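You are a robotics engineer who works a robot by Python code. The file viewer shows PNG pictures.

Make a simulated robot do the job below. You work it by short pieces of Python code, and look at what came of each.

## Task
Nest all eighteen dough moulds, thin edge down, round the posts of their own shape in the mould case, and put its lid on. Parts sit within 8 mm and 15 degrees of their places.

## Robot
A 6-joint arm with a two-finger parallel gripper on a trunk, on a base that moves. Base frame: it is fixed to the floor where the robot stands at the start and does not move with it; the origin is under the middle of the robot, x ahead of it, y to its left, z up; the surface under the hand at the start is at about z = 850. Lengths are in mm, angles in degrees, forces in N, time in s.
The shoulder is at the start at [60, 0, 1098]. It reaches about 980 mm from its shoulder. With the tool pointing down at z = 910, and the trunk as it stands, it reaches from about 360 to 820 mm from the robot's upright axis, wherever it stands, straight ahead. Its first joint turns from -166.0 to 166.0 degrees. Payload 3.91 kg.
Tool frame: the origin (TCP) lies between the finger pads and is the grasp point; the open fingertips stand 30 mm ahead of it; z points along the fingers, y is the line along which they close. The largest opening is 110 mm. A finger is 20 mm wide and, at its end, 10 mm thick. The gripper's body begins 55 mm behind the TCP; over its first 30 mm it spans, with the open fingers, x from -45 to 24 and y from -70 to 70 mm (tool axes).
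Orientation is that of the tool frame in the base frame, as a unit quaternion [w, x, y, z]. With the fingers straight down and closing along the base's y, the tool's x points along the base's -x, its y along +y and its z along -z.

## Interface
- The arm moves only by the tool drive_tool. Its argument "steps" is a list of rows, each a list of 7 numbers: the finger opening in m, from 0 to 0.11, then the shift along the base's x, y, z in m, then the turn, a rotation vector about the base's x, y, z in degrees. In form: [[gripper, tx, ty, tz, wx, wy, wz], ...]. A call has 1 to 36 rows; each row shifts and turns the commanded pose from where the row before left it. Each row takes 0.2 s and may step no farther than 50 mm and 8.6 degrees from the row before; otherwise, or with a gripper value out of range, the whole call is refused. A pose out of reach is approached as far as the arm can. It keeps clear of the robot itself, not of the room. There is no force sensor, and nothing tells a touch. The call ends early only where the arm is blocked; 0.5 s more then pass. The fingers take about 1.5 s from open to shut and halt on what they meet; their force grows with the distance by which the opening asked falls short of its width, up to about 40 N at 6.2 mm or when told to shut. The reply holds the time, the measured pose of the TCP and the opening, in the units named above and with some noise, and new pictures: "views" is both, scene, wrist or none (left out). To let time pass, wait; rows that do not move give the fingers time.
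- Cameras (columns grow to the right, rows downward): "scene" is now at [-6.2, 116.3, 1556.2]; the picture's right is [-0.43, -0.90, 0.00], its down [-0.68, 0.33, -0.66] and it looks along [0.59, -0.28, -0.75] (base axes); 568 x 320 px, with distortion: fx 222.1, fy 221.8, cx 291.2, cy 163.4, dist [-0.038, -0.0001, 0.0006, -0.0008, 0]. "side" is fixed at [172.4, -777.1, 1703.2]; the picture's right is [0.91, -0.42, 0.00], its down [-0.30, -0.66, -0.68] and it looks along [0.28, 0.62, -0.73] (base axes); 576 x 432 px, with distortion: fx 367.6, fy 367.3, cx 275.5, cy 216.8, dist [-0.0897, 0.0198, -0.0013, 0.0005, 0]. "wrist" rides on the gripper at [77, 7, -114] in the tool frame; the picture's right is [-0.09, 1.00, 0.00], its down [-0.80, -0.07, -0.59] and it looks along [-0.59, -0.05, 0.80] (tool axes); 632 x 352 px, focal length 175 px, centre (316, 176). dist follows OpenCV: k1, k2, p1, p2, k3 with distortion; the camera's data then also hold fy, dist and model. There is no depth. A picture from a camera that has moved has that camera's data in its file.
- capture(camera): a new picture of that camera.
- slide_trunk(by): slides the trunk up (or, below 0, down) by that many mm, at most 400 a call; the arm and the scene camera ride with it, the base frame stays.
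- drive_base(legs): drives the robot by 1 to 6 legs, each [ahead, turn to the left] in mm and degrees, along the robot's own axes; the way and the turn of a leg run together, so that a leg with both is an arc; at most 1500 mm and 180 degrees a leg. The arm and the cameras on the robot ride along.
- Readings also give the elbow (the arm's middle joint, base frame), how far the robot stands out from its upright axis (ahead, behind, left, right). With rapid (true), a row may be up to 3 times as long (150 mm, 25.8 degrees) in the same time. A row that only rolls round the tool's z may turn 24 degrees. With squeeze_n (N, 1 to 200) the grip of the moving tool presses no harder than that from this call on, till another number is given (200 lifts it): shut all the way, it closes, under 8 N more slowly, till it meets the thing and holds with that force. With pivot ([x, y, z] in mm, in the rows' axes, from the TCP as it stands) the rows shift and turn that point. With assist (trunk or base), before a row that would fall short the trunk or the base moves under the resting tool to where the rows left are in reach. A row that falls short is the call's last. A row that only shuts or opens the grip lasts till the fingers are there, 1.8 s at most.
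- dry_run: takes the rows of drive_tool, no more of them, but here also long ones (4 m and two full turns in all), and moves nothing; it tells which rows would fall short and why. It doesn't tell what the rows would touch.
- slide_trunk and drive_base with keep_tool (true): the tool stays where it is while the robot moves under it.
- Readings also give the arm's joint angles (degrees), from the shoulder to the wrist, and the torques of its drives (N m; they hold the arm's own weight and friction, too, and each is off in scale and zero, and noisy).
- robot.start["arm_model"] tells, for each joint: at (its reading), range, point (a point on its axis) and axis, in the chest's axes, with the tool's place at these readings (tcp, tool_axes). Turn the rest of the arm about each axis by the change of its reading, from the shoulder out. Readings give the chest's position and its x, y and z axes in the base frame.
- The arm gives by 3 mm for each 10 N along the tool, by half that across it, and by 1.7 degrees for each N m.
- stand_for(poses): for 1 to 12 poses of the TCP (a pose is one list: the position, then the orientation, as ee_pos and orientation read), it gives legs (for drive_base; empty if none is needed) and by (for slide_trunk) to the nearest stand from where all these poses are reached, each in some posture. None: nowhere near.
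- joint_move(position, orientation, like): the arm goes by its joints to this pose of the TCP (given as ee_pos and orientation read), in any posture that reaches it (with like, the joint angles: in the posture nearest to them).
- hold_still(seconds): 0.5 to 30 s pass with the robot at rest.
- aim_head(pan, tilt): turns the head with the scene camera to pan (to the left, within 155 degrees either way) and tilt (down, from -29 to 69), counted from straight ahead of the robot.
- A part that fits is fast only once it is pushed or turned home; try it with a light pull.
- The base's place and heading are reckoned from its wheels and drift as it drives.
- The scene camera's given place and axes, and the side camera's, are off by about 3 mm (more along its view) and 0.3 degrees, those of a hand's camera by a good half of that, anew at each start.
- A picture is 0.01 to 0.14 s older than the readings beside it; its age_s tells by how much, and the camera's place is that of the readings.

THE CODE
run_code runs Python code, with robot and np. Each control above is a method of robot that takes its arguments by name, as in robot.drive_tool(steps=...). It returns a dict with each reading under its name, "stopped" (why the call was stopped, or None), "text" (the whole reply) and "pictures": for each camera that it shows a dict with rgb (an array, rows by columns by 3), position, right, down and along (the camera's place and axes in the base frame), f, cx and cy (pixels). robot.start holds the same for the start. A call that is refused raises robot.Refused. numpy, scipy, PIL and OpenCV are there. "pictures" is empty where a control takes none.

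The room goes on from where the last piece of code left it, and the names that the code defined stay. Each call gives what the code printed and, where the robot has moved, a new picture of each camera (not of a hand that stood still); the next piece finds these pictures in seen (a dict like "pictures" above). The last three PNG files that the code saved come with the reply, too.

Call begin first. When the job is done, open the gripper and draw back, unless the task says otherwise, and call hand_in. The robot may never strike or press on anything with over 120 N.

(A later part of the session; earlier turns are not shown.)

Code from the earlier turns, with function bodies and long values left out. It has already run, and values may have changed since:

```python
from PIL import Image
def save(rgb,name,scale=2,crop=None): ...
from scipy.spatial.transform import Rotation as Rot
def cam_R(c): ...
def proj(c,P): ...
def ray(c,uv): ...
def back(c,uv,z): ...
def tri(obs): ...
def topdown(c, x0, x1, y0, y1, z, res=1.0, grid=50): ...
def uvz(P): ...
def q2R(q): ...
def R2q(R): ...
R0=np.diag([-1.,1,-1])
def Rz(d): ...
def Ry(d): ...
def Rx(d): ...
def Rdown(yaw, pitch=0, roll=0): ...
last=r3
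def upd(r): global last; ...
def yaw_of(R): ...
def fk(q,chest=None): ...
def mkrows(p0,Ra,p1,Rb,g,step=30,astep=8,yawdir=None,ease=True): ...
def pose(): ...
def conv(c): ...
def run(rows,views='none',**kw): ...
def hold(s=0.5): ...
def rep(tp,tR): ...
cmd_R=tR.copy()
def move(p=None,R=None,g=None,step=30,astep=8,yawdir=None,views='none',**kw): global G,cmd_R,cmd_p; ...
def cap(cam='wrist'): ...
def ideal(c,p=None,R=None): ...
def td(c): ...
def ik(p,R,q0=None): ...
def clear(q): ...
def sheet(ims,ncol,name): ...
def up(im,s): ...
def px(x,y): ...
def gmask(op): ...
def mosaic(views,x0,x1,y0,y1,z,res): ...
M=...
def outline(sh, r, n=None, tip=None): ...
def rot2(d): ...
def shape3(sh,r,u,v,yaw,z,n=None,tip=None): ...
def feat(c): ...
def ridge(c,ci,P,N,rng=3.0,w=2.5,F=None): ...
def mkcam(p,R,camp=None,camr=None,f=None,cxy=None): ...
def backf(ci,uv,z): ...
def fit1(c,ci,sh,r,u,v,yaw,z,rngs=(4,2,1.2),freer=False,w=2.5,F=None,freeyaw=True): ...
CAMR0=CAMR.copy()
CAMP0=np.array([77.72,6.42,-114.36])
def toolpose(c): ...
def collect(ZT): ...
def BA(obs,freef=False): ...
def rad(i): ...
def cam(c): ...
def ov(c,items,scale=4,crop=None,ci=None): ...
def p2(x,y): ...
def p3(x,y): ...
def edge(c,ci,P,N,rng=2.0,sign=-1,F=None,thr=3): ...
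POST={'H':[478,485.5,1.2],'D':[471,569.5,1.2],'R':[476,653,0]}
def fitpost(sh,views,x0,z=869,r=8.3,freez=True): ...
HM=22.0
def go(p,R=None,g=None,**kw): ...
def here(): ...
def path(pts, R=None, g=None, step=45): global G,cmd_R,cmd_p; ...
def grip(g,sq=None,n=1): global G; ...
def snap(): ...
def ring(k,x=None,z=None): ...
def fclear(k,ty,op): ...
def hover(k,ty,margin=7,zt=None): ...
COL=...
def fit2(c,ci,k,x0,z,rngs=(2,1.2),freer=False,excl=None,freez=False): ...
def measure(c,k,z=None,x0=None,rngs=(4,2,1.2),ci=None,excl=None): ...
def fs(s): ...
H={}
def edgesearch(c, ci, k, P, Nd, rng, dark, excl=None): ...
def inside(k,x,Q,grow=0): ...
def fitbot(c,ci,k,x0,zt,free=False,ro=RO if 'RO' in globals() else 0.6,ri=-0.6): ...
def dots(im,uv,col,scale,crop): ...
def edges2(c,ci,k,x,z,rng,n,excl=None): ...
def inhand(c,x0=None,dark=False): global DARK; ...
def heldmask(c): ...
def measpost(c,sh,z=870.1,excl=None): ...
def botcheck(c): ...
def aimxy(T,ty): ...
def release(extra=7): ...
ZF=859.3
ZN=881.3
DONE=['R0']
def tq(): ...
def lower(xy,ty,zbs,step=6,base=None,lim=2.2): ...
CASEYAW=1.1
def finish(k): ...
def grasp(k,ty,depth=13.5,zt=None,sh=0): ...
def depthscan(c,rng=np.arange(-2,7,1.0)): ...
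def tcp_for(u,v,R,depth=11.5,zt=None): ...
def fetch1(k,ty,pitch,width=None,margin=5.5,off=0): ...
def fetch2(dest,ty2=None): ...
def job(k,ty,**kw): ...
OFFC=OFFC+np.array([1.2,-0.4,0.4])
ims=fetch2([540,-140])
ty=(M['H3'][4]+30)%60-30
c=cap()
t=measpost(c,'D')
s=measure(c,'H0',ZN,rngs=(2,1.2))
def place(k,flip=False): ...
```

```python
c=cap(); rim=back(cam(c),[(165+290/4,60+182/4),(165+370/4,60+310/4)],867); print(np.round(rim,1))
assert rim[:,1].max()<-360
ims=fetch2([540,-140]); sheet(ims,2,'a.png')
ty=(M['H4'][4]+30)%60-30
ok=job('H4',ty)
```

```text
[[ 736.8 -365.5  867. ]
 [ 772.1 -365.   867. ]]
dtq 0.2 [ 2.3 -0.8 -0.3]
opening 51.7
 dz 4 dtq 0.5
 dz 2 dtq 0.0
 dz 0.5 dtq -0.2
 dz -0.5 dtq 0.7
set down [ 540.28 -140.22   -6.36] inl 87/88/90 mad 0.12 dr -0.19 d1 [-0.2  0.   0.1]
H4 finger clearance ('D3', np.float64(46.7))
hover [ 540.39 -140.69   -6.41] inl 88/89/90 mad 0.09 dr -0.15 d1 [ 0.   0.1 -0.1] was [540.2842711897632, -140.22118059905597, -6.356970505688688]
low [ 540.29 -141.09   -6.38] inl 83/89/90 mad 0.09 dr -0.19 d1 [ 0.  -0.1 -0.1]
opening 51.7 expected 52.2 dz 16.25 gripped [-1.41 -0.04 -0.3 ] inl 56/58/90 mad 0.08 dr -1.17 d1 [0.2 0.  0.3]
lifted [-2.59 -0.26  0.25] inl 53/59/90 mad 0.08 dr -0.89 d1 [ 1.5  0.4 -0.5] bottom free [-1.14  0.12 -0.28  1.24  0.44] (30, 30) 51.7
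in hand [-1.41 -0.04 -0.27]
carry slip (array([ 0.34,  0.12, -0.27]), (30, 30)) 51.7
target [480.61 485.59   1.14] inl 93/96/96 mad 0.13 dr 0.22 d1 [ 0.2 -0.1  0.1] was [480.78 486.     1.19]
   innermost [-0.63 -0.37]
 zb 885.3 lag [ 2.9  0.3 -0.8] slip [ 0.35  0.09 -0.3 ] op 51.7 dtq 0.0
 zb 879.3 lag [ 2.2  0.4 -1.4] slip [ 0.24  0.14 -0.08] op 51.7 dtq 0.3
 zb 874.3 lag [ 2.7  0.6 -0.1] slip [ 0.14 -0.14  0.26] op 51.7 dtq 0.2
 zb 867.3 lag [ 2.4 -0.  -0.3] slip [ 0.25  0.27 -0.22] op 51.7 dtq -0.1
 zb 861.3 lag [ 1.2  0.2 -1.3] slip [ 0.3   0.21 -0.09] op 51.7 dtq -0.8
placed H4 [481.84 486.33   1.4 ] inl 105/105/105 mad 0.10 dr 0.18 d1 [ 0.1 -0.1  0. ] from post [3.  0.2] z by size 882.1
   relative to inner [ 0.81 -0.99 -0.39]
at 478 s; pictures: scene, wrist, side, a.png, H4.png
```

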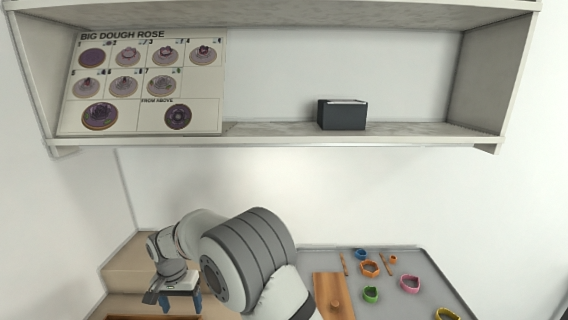

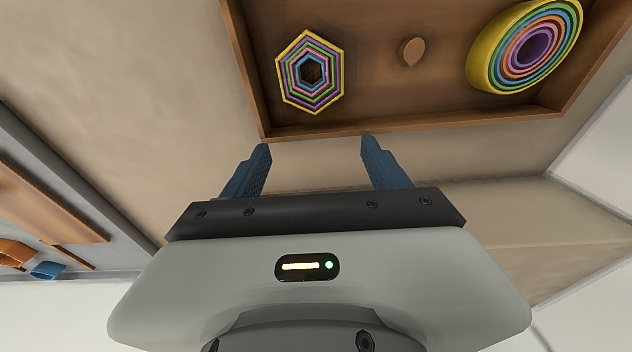

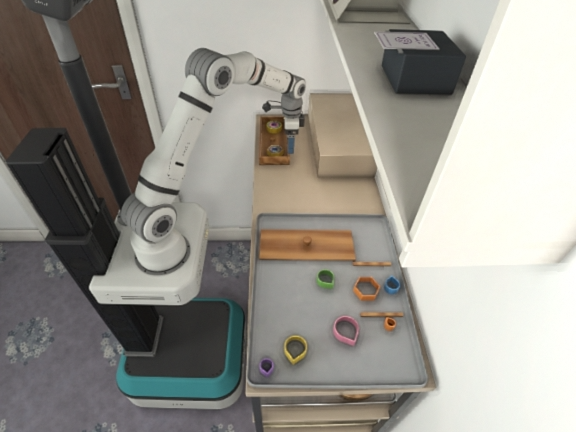

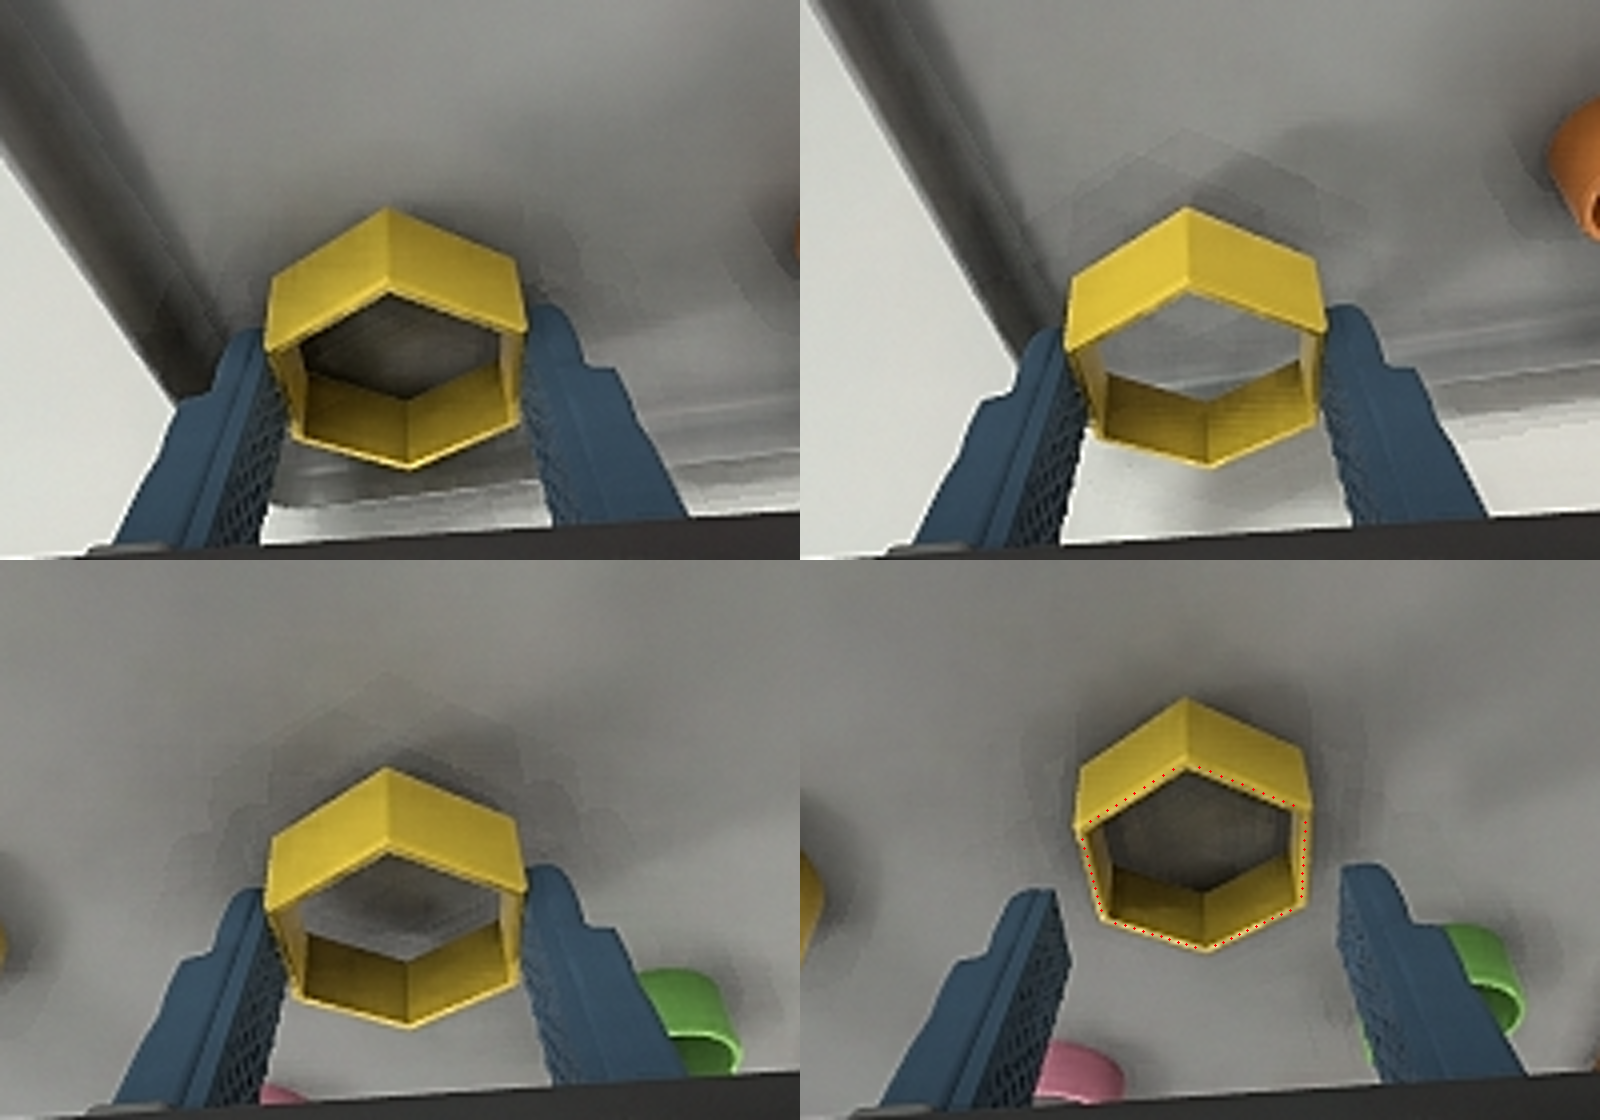

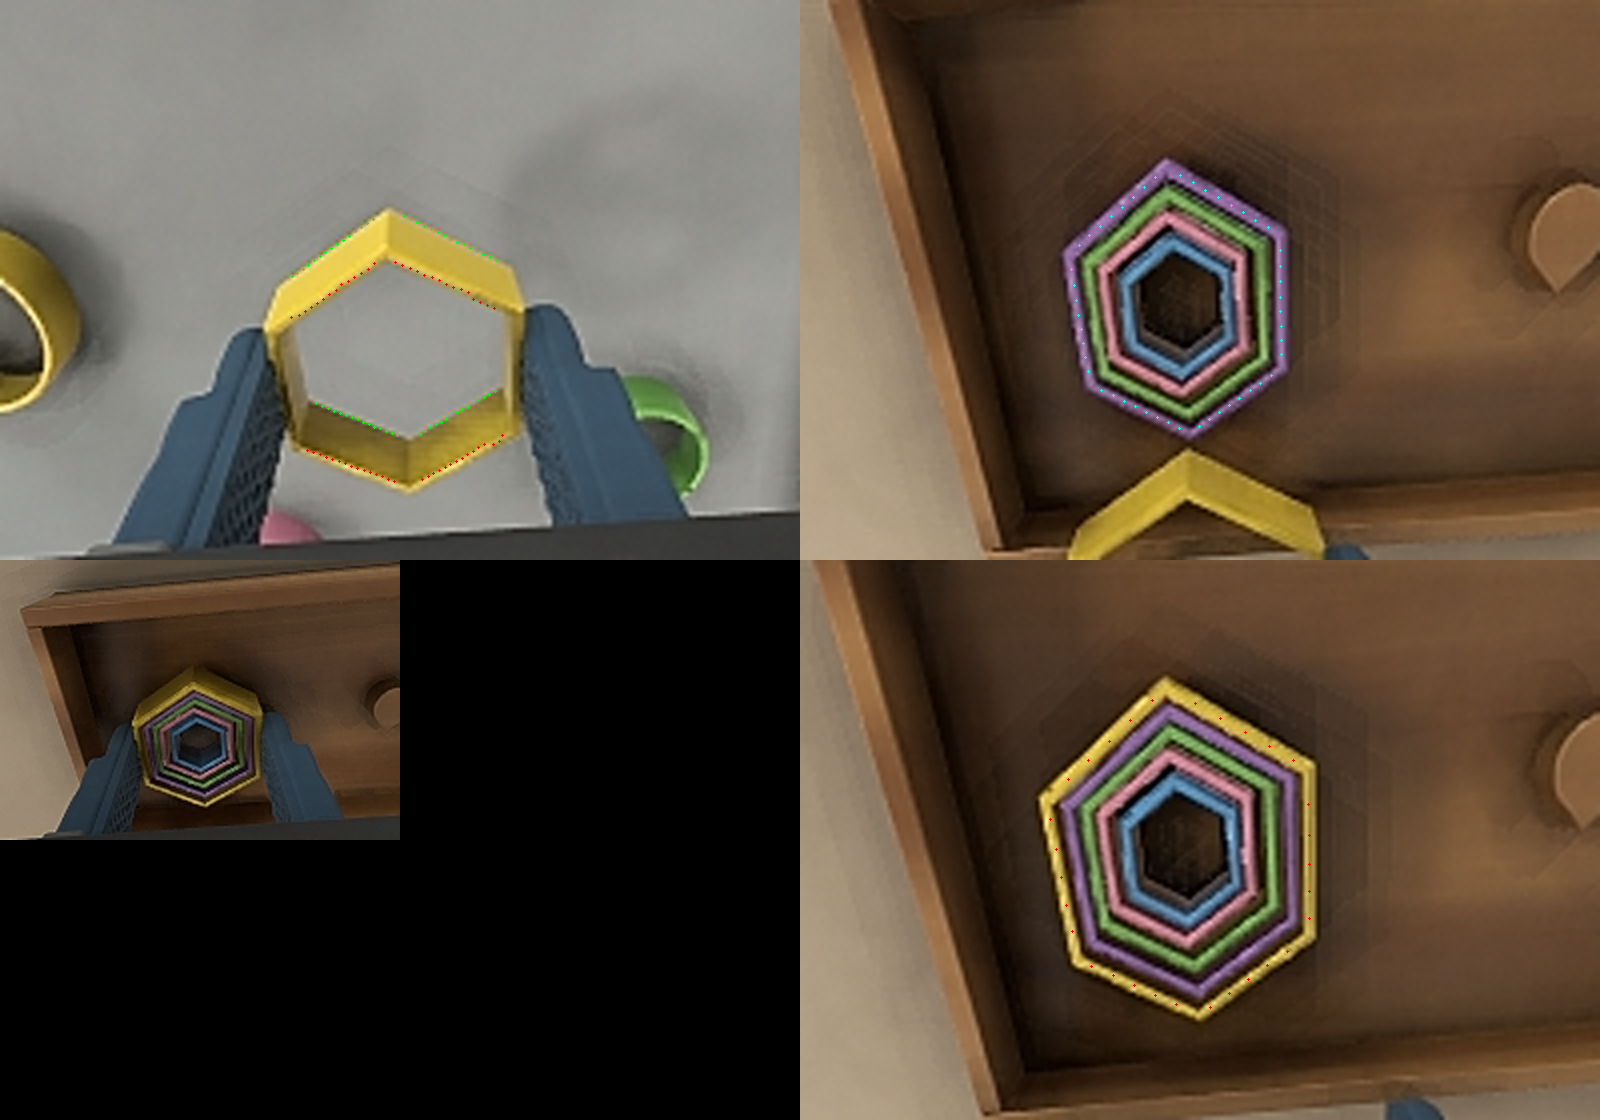

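```python
def toolpose(c):
    Rc=cam_R(c).T@CAMR0.T
    R=Rot.from_matrix([Rc,c['R']]).mean(weights=[2,1]).as_matrix()
    p2=c['position']-R@CAMP0
    return 0.7*(c['cmd'][0]+c.get('offc',OFFC))+0.15*c['tcp']+0.15*p2, R
TILT=[]
def snap(adapt=True):
    global OFFC
    move(); c=cap(); _,R=toolpose(c)
    lag=0.5*(c['tcp']+c['position']-R@CAMP0)-here()
    if adapt: OFFC=OFFC+0.35*lag; TILT.append(Rot.from_matrix(R@cmd_R.T).as_rotvec(degrees=True))
    c['offc']=OFFC.copy(); c['lag']=lag
    return c
def lower(xy,ty,zbs,step=6,base=None,lim=2.2):
    ims=[]
    for zb in zbs:
        z=zb+HM+H['dz']; go([*xy,z],Rdown(ty),step=step); c=snap(False); lag=c['lag']
        if base is None: base=tq()
        d,n=botcheck(c); print(' zb',round(zb,1),'lag',np.round(lag,1),'slip',d,'op',last['opening'],'dtq',round(tq()-base,1))
        ims.append(up(c['rgb'][60:200,215:415],2))
        if lag[2]>2.6 or abs(d[0])>1.5 or tq()-base>lim: print('CONTACT'); return ims,False,zb
    return ims,True,zb
res=[]
for du,dv,z in((50,0,935),(60,5,930),(50,-5,940),(40,0,930),(55,0,935),(50,0,930)):
    go([480+du,486+dv,z]); c=snap(); s=measure(c,'H4',ZN,rngs=(1.5,1.2)); t=measpost(c,'D')
    print(np.round(c['lag'],1),np.round(OFFC,1),np.round(TILT[-1],2),np.round(s['x'][:3],1),np.round(t['x'][:2],1)); res.append(s['x'][:3])
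M['H4'][2:5]=list(np.mean(res[2:],0))
```

```text
[ 2.2 -0.1 -0.9] [ 2.5 -0.   0.1] [-0.16  0.1   0.61] [481.7 486.3   1.1] [470.5 569.8]
[ 1.2  0.1 -1.2] [ 2.9  0.  -0.3] [-0.14  0.11  0.66] [482.5 485.9   1.3] [471.  569.2]
[-0.1 -1.1  0.4] [ 2.9 -0.4 -0.2] [-0.01 -0.01  0.39] [482.6 485.4   1.5] [471.2 569. ]
[ 0.8  0.7 -0.1] [ 3.2 -0.1 -0.2] [-0.08 -0.01  0.37] [482.2 485.5   1.2] [471.1 568.9]
[ 0.7 -0.6  0.3] [ 3.4 -0.3 -0.1] [-0.    0.01  0.33] [482.8 486.    1.5] [471.5 569.6]
[ 0.9 -1.1  0.1] [ 3.7 -0.7 -0.1] [0.03 0.   0.3 ] [482.8 485.7   1.1] [471.6 569.4]
at 484 s; pictures: scene, wrist, side
```

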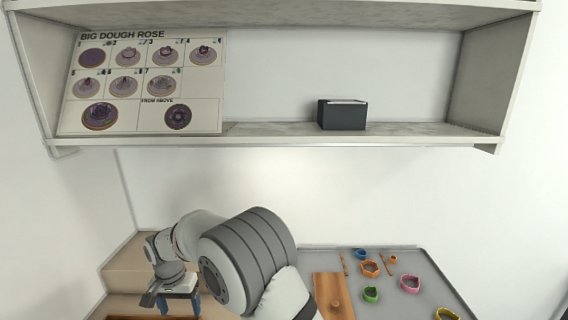

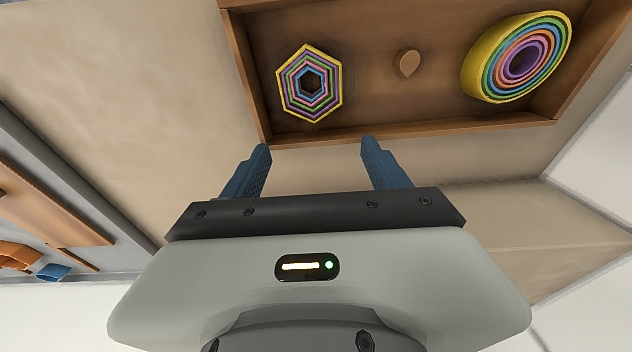

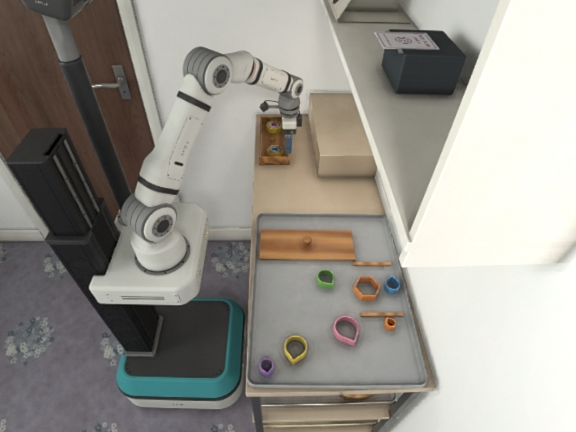

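```python
cmd_R=Rz(0.4)@cmd_R
def finish(k):
    xy=H['xy']
    d=np.array(POST[k[0]][:2])-H['T'][:2]
    if int(k[1])>=3 and np.linalg.norm(d)>1.3:
        d=d*min(1,3.2/np.linalg.norm(d))*0.9; xy=xy+d; H['T'][:2]+=d; go([*xy,861+HM+H['dz']],step=1); move(); print('centred by',np.round(d,1))
    go([*xy,ZF-0.2+HM+H['dz']],step=3); move()
    release(6); DONE.append(k)
    go([xy[0]+55,xy[1],930],Rdown(0),g=min(110,H['op']+30)); c=snap()
    s=measure(c,k,ZN,H['T'],rngs=(1.5,1.2)); M[k][2:5]=[float(a) for a in s['x'][:3]]
    sz=fit2(c,cam(c),k,s['x'],ZN-.55,freez=True)
    print('placed',k,fs(s),'from post',np.round(s['x'][:2]-POST[k[0]][:2],1),'z by size',round(sz['x'][4]+.55,1),'OFFC',np.round(OFFC,1),'tilt',np.round(np.mean(TILT[-4:],0),2))
    if k[1]!='0':
        pk=f'{k[0]}{int(k[1])-1}'; s2=measure(c,pk,ZN,s['x'][:3],rngs=(1.4,1.0)); print('   relative to inner',np.round(s['x'][:3]-s2['x'][:3],2))
    return ov(c,[(ring(k,None,ZN)[::2],(255,0,0))],4,(215,0,415,140))
ok=job('H5',0,margin=6)
```

```text
H5 finger clearance ('D2', np.float64(47.2))
hover [ 7.2831e+02 -1.0714e+02 -2.7000e-01] inl 99/102/102 mad 0.09 dr -0.07 d1 [0.  0.1 0. ] was [728.4, -107.3, -0.0]
low [ 7.2842e+02 -1.0682e+02 -4.1000e-01] inl 86/90/102 mad 0.08 dr -0.21 d1 [ 0.  -0.1  0.2]
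opening 58.9 expected 59.5 dz 16.03 gripped [ 0.    0.05 -0.09] inl 63/66/102 mad 0.08 dr 0.01 d1 [0.2 0.  0.2]
lifted [-0.35  0.1   0.73] inl 63/64/102 mad 0.10 dr 0.18 d1 [ 0.6 -0.2 -0.7] bottom free [ 0.29 -0.11  0.07  1.2   0.4 ] (34, 34) 58.9
in hand [0.   0.05 0.06]
carry slip (array([-1.14,  0.24, -0.01]), (34, 35)) 58.9
target [483.43 485.69   1.26] inl 104/105/105 mad 0.09 dr 0.10 d1 [ 0.1 -0.  -0. ] was [482.57 485.66   1.33]
 zb 885.3 lag [ 0.  -0.2  0.4] slip [-2.07 -1.36 -0.55] op 58.9 dtq 0.0
CONTACT
at 502 s; pictures: scene, wrist, side, H5.png
```

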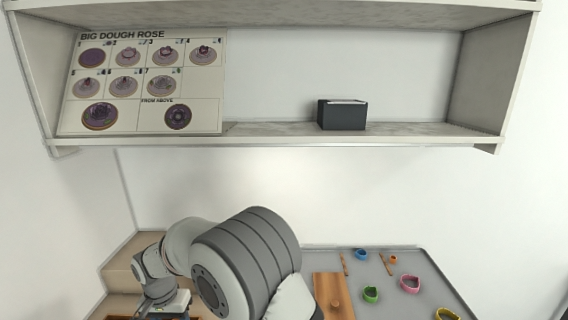

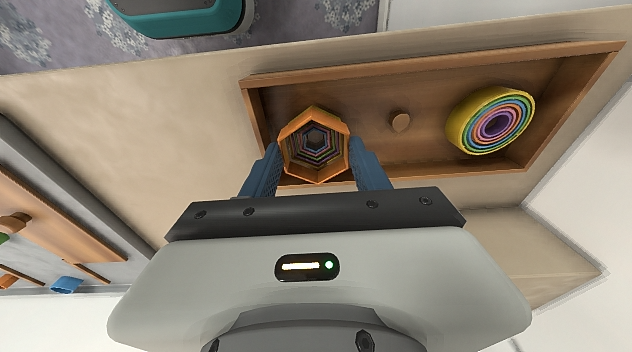

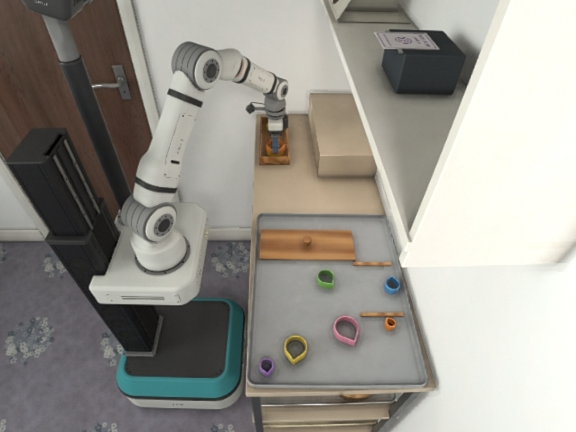

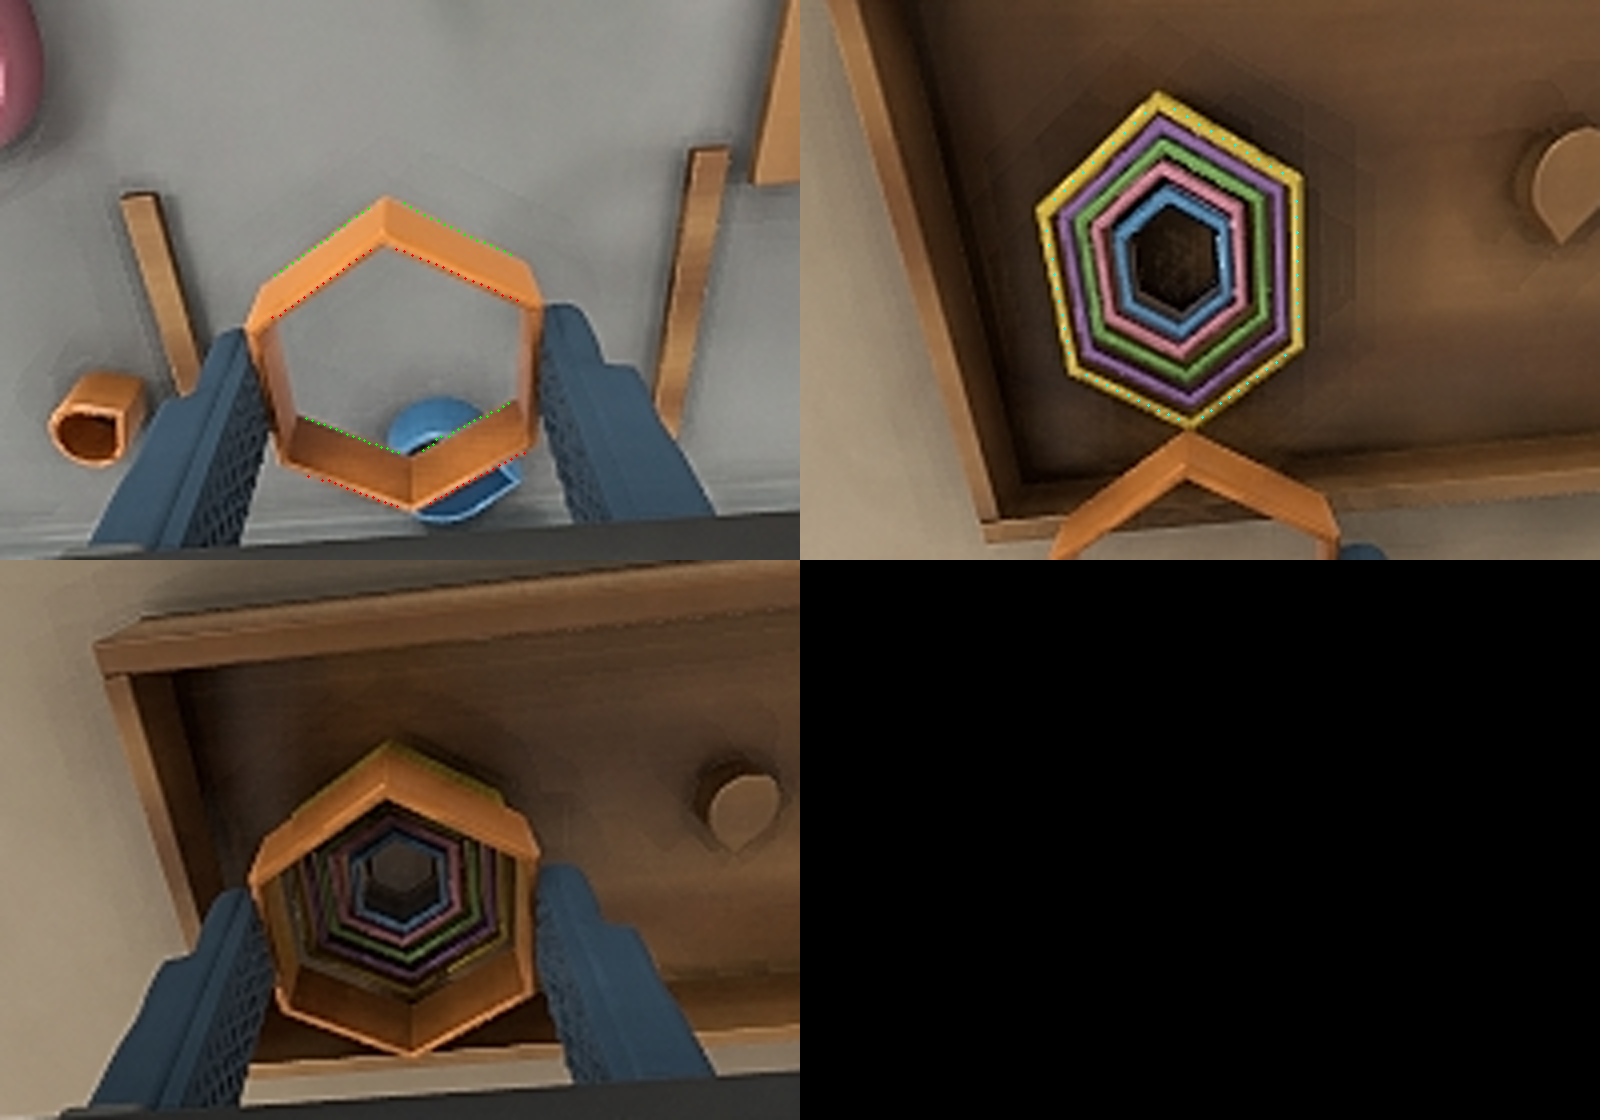

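```python
c=cap(); ci=mkcam(np.zeros(3),R0)
for d in (2,3,4,5,6):
    s=fit1(c,ci,'H',rad(5),*H['x'],-H['dz']-d,rngs=(2,1.2),freer=True); print(d,np.round(s['x'],2),rad(5),s['inl'],s['N'],round(s['mad'],2))
depthscan(c,[2,3,4,5,6])
cr=(265,95,365,195)
Image.fromarray(ov(c,[(ring('H5',H['x'],-H['dz']-4),(255,0,0)),(shape3('H',rad(5)+1.25,*H['x'],-H['dz']-HM-4)[0],(0,255,255))],10,cr,ci)).save('a.png')
```

```text
2 [-1.36  0.17  0.12 27.85] 28.631999999999998 44 66 0.06
3 [-0.78  0.11  0.09 28.07] 28.631999999999998 44 66 0.07
4 [-0.22  0.06  0.12 28.28] 28.631999999999998 44 66 0.07
5 [ 3.600e-01 -1.000e-02  1.300e-01  2.849e+01] 28.631999999999998 44 66 0.08
6 [ 0.93 -0.06  0.1  28.71] 28.631999999999998 43 66 0.08
2 [-0.85 -0.32  0.59  1.44 -0.57] (34, 40) 0.19 | [-2.19  0.86 -0.43] 0.22
3 [ 0.29  0.02 -0.22  2.6  -0.87] (34, 54) 0.1 | [-1.27  0.06 -0.3 ] 0.2
4 [-0.61  0.9  -0.31  2.25  0.23] (32, 45) 0.18 | [-0.75  0.02  1.61] 0.31
5 [ 0.82  0.29  0.03  2.91 -0.15] (34, 46) 0.21 | [-0.24 -0.19  2.17] 0.37
6 [ 0.25  0.89 -0.14  2.56  0.66] (33, 46) 0.19 | [0.61 0.32 0.14] 0.31
at 502 s; pictures: a.png
```

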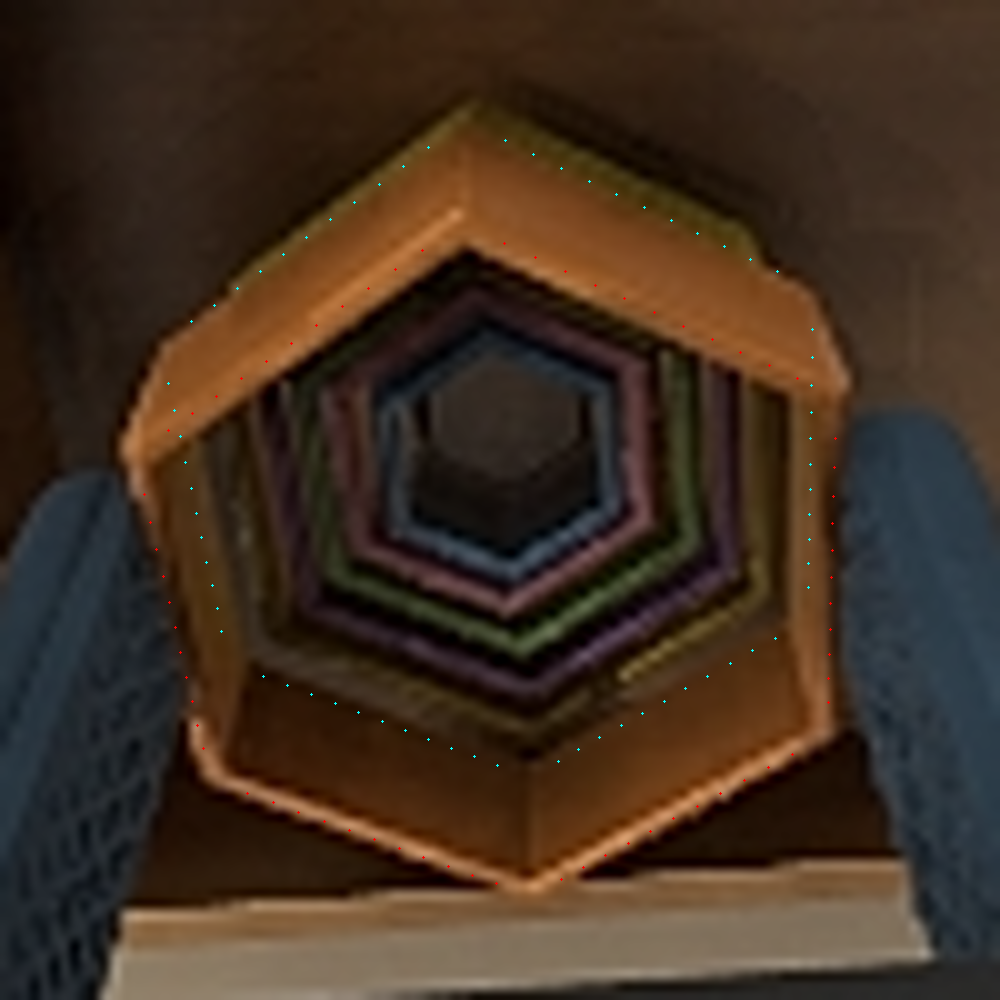

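```python
H['dz']+=4.7; H['x'][0]=0.2
def botcheck(c):
    ci=mkcam(np.zeros(3),H.get('R',R0)); k=H['k']; b=fitbot(c,ci,k,H['x'],-H['dz'],False,1.25,0.45); d=b['x'][:3]-H['x']
    if COL[k[0]][int(k[1])] in('orange','yellow'):
        s=fit1(c,ci,k[0],rad(int(k[1])),*H['x'],-H['dz'],rngs=(2.5,1.5,1.2))
        if s is not None and s['inl']>0.4*s['N']: d=s['x'][:3]-H['x']
    return np.round(d,2),b['n']
ims,ok,zb=lower(H['xy'],H['ty'],[881,878,874.3,867.3,862])
if ok: ims=[up(ims[-1],2),finish('H5')]
sheet(ims,2,'a.png')
```

```text
zb 881 lag [ 0.  -0.2  0.1] slip [-0.03 -0.02  0.06] op 58.9 dtq 0.0
 zb 878 lag [-0.4 -0.8 -0.4] slip [-0.02 -0.04 -0.04] op 58.9 dtq -0.2
 zb 874.3 lag [ 0.7 -1.4 -0.6] slip [-0.01 -0.02  0.16] op 58.9 dtq 0.0
 zb 867.3 lag [-0.1  0.3 -0.6] slip [0.01 0.02 0.19] op 58.9 dtq -0.1
 zb 862 lag [ 0.1  0.4 -0.5] slip [-0.14  0.03  0.19] op 58.9 dtq -0.7
centred by [-2.9  0.3]
placed H5 [481.95 485.39   0.96] inl 118/119/119 mad 0.10 dr 0.06 d1 [ 0.2 -0.1 -0. ] from post [ 3.1 -0.7] z by size 881.4 OFFC [ 3.6  0.5 -0.5] tilt [ 0.13  0.01 -0.15]
   relative to inner [-0.92  0.07  0.11]
at 512 s; pictures: scene, wrist, side, a.png
```

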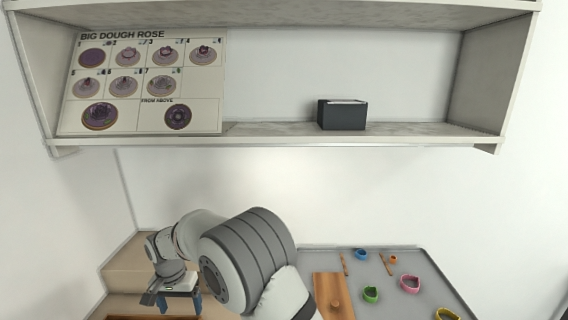

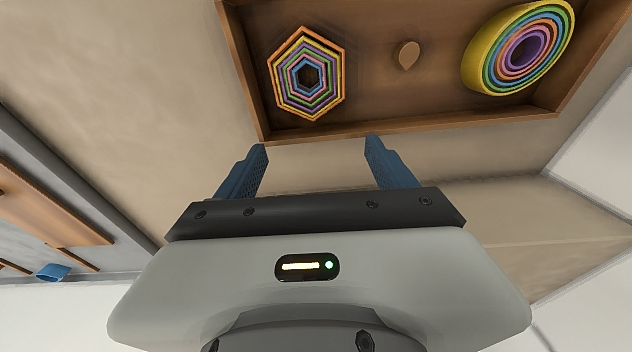

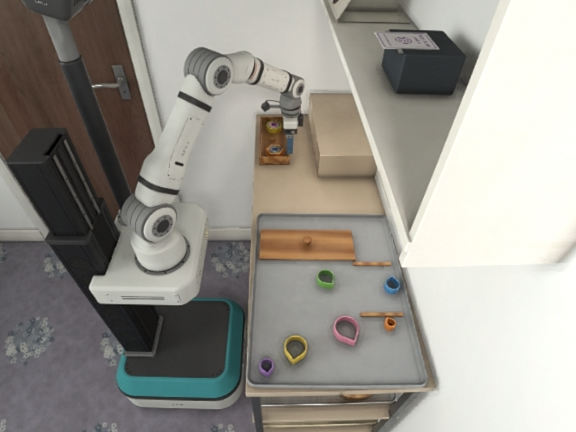

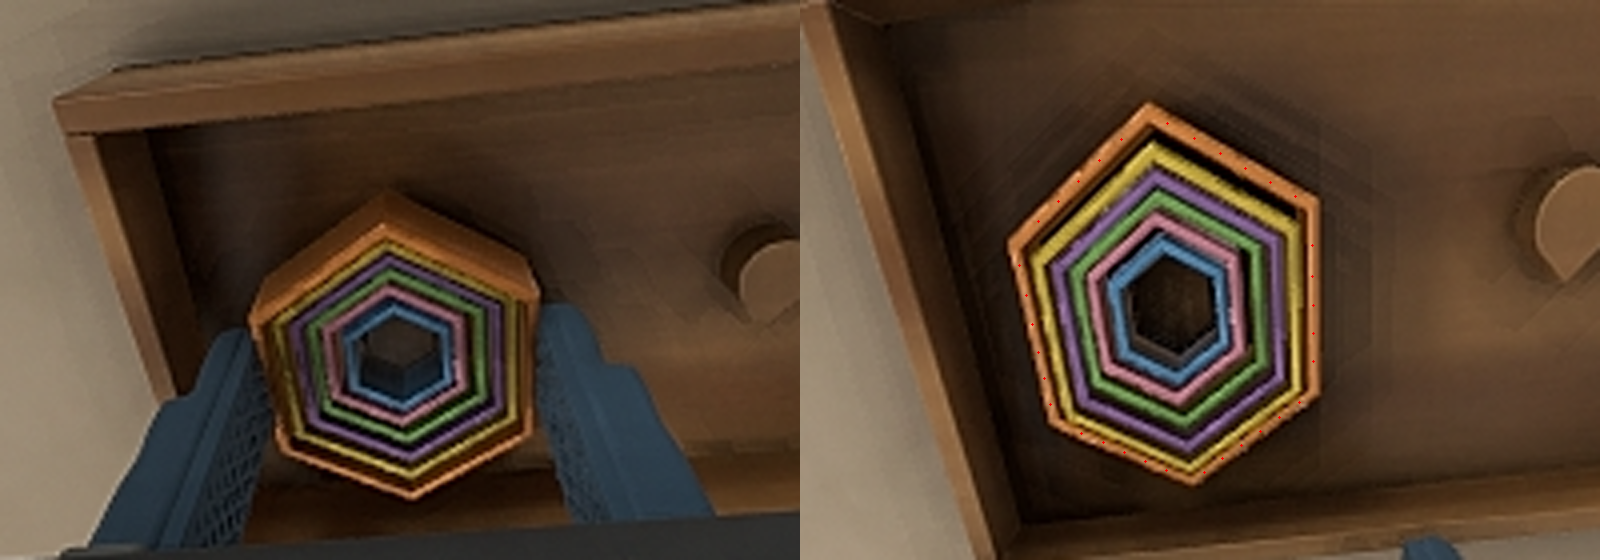

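```python
Image.fromarray(fetch1('D0',-22,18,margin=5.5)).save('a.png'); print(np.round(OFFC,1))
```

```text
finger clearance ('D5', np.float64(62.9))
[21. 36.  0. 87. -0. 40.  1.] 0.0 {'shelf': 74, 'back': 65, 'left': 896}
hover [ 770.75 -212.68  116.11] inl 36/44/58 mad 0.28 dr -0.01 d1 [-0.3 -0.1 -1.9] was [770.8, -212.3, 118.8]
[ 3.6  0.4 -0.2]
at 520 s; pictures: scene, wrist, side, a.png
```

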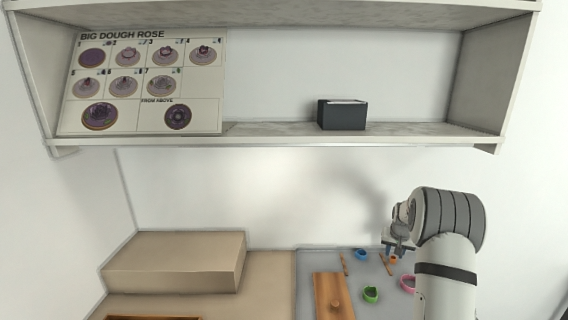

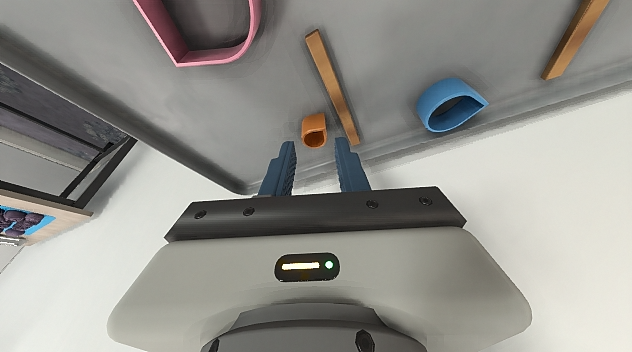

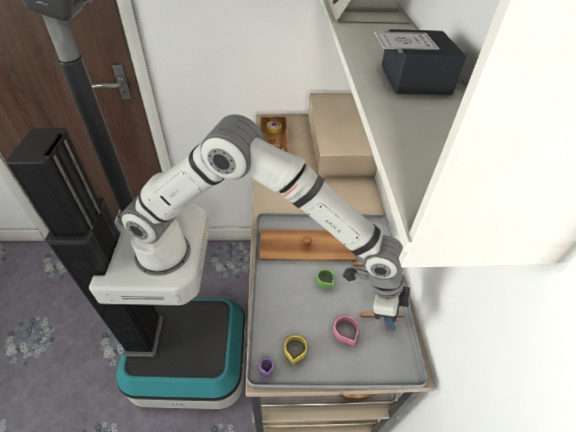

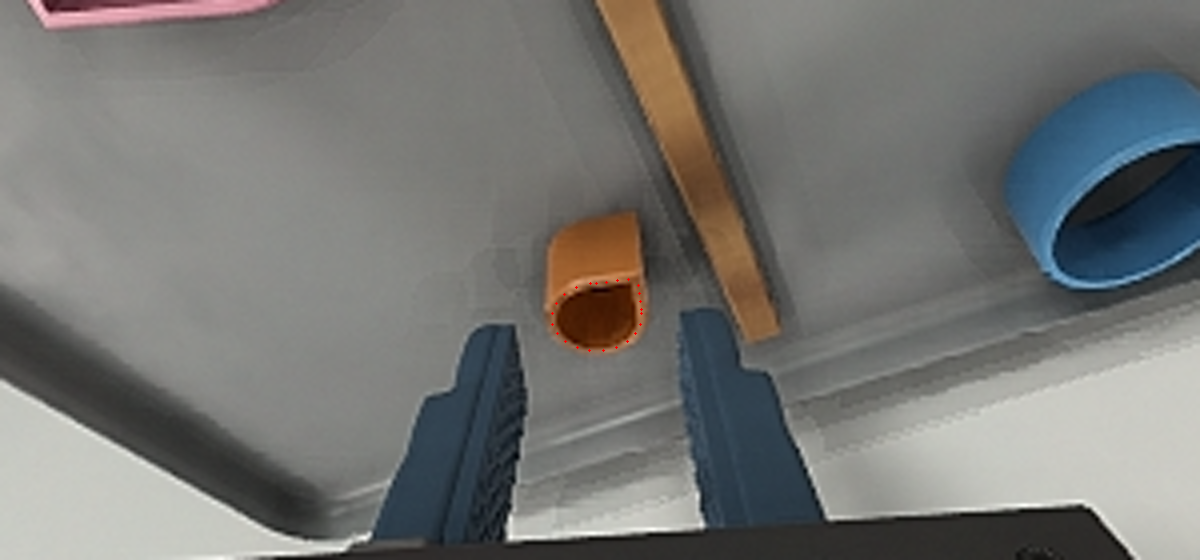

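```python
ims=fetch2([540,-140],-62); sheet(ims,2,'a.png')
ty=M['D0'][4]
res=[]
for back_,yy in ((70,0),(60,ty)):
    o=rot2(yy)@[back_,0]; path([[540+o[0],-140+o[1],925]],Rdown(yy)); c=snap(); s=measure(c,'D0',rngs=(2,1.5,1.2)); print(fs(s)); res.append(s['x'][:3])
M['D0'][2:5]=list(np.mean(res,0))
Image.fromarray(ov(c,[(ring('D0'),(255,0,0))],8,(265,0,365,100))).save('b.png')
```

```text
dtq -0.5 [ 2.1  1.5 -0. ]
opening 23.2
 dz 4 dtq 0.0
 dz 2 dtq 0.2
 dz 0.5 dtq 1.2
 dz -0.5 dtq 2.6
set down [ 541.27 -141.38   72.87] inl 44/54/58 mad 0.19 dr -0.08 d1 [-0.  -0.2 -0.8]
[ 540.83 -140.82   74.8 ] inl 68/68/68 mad 0.15 dr 0.23 d1 [0.2 0.1 0.1]
[ 540.8  -141.58   74.94] inl 64/68/68 mad 0.12 dr 0.09 d1 [0.2 0.1 0.4]
at 543 s; pictures: scene, wrist, side, a.png, b.png
```

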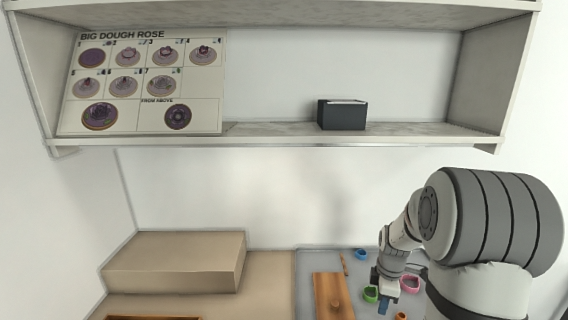

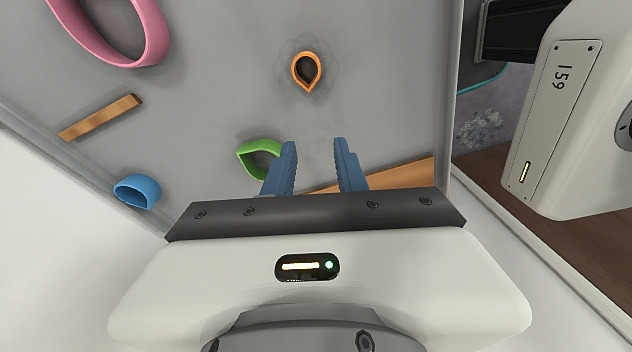

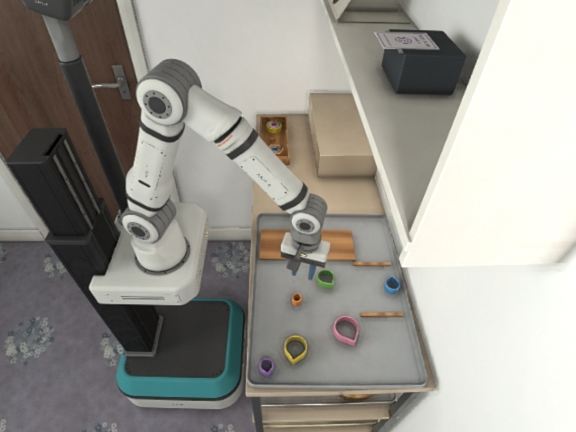

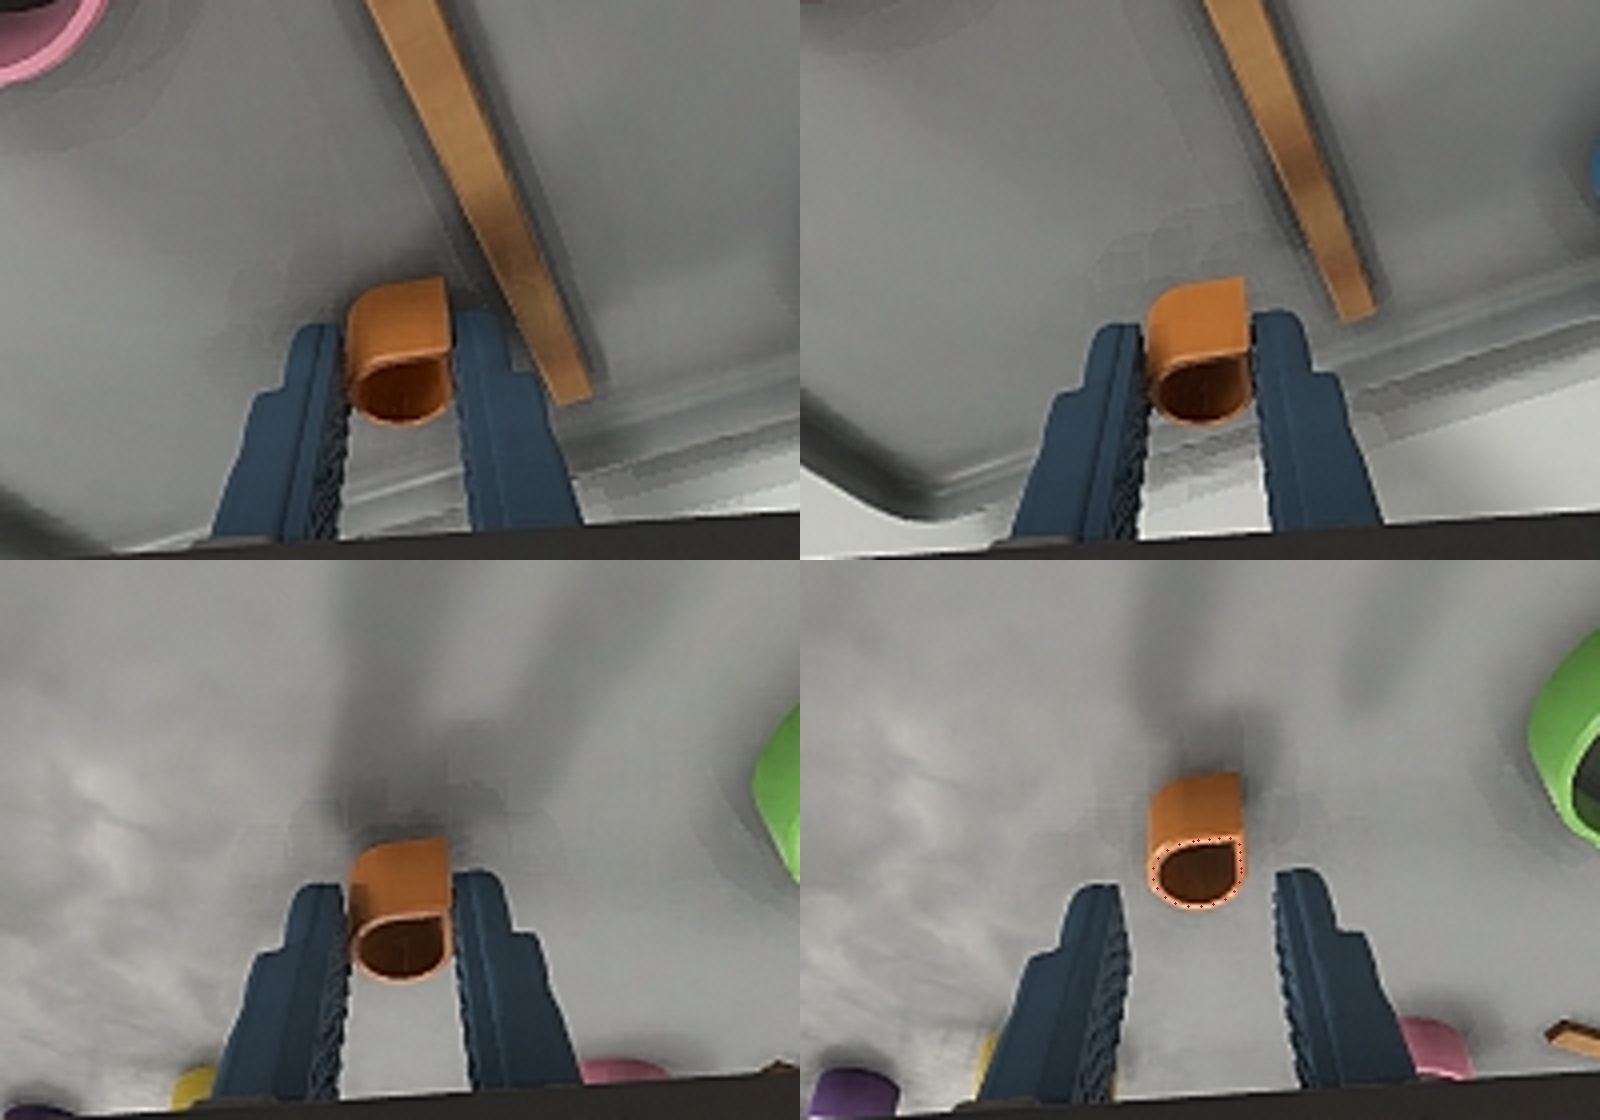

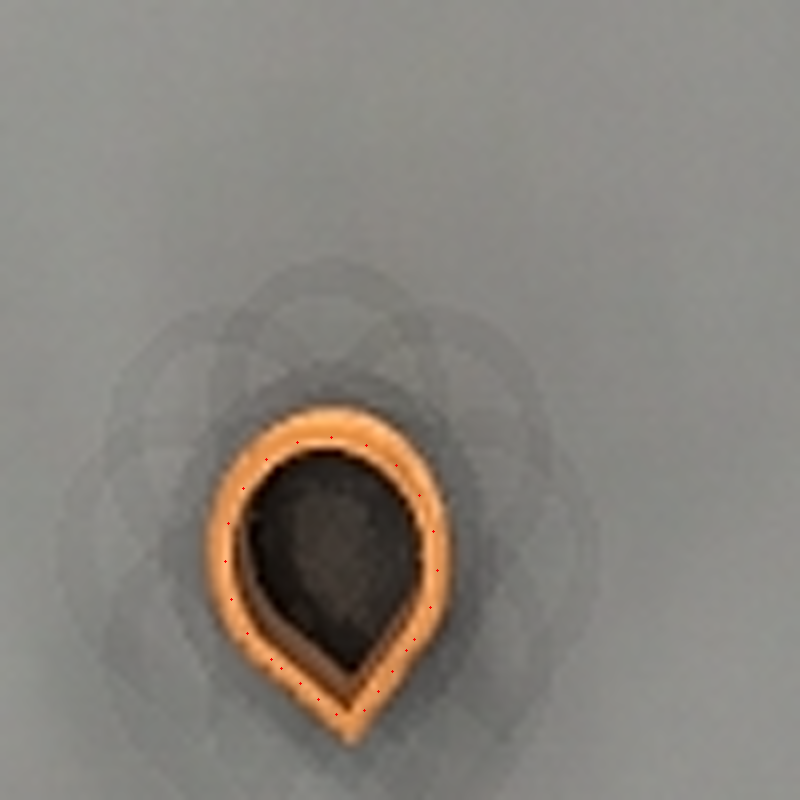

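```python
ok=job('D0',M['D0'][4])
if ok: ok=job('D1',M['D1'][4],margin=5)
```

```text
D0 finger clearance ('D3', np.float64(57.9))
hover [ 539.76 -141.7    74.9 ] inl 46/48/52 mad 0.22 dr -0.06 d1 [ 0.  -0.  -0.8] was [np.float64(540.8168264337667), np.float64(-141.20101018220853), np.float64(74.8683931942788)]
low [ 540.05 -141.65   73.55] inl 46/51/52 mad 0.25 dr -0.09 d1 [0.1 0.  2.2]
opening 23.1 expected 23.3 dz 16.32 gripped [0.42 0.17 1.53] inl 26/34/50 mad 0.23 dr -0.20 d1 [-0.1 -0.  -2.4]
lifted [-0.87 -0.73 -2.89] inl 30/35/52 mad 0.14 dr 0.16 d1 [1.3 0.9 2. ] bottom free [ 0.07  0.12 -0.6   0.98  0.72] (14, 16) 23.1
in hand [ 0.42  0.15 -0.87]
carry slip (array([ 0.59, -0.6 ,  3.97]), (13, 15)) 23.1
target [471.71 569.63   1.14] inl 34/36/36 mad 0.19 dr 0.00 d1 [] was [471.43 569.21   1.15]
 zb 874.1 lag [-0.  -0.8 -1.1] slip [ 0.1  -0.01  0.59] op 23.1 dtq 0.0
 zb 868.1 lag [ 0.  -0.5  0.7] slip [ 0.11 -0.04  0.8 ] op 23.1 dtq -0.2
 zb 863.1 lag [ 0.6  0.  -0.4] slip [ 0.12 -0.05  0.84] op 23.1 dtq 0.2
 zb 861.3 lag [ 0.1 -0.4 -0.4] slip [ 0.13 -0.07  1.08] op 23.1 dtq 0.0
placed D0 [472.62 568.79   1.09] inl 56/61/61 mad 0.16 dr 0.11 d1 [0.1 0.  0.7] from post [ 1.2 -0.4] z by size 882.5 OFFC [ 3.9  1.6 -0.6] tilt [0.1  0.07 0.02]
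D1 finger clearance ('D4', np.float64(22.8))
hover [ 466.14 -317.27  -83.09] inl 49/50/50 mad 0.10 dr 0.04 d1 [ 0.  -0.2  0. ] was [465.9, -317.1, -82.8]
low [ 466.17 -317.23  -82.73] inl 42/47/50 mad 0.10 dr 0.02 d1 [-0.  -0.2  0.2]
opening 30.7 expected 30.6 dz 16.32 gripped [-0.32  0.01 -0.14] inl 36/36/50 mad 0.10 dr 0.04 d1 [-0.4 -0.1 -0.8]
lifted [-0.45  0.06 -0.53] inl 34/36/50 mad 0.15 dr 0.05 d1 [ 0.1 -0.1 -0.1] bottom free [-0.17 -0.07 -0.64  1.51  0.42] (14, 19) 30.7
in hand [-0.36  0.01 -0.53]
carry slip (array([-0.14, -0.01, -0.12]), (15, 19)) 30.7
target [472.54 569.02   0.74] inl 53/54/54 mad 0.12 dr 0.10 d1 [-0.  -0.   1.3] was [472.62 568.79   1.09]
 zb 885.3 lag [-1.5  1.  -0.9] slip [-0.18 -0.01 -0.33] op 30.7 dtq 0.0
 zb 879.3 lag [-1.2 -0.  -1.5] slip [-0.   -0.06 -0.41] op 30.7 dtq -0.9
 zb 874.3 lag [-0.9  0.8 -3. ] slip [-0.42  0.08 -2.21] op 30.7 dtq -1.1
 zb 867.3 lag [-0.4  0.  -1.2] slip [-8.000e-02 -1.000e-02 -1.942e+01] op 30.7 dtq -0.8
 zb 861.3 lag [ 0.8  0.  -1.2] slip [-1.000e-02 -8.000e-02  2.036e+01] op 30.7 dtq -0.5
placed D1 [472.16 568.65   0.77] inl 63/66/66 mad 0.13 dr 0.14 d1 [0.3 0.  1.2] from post [ 0.7 -0.6] z by size 883.1 OFFC [ 3.7  1.7 -0.9] tilt [-0.02 -0.14  0.17]
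   relative to inner [-0.49 -0.19 -0.64]
at 594 s; pictures: scene, wrist, side, D0.png, D1.png
```

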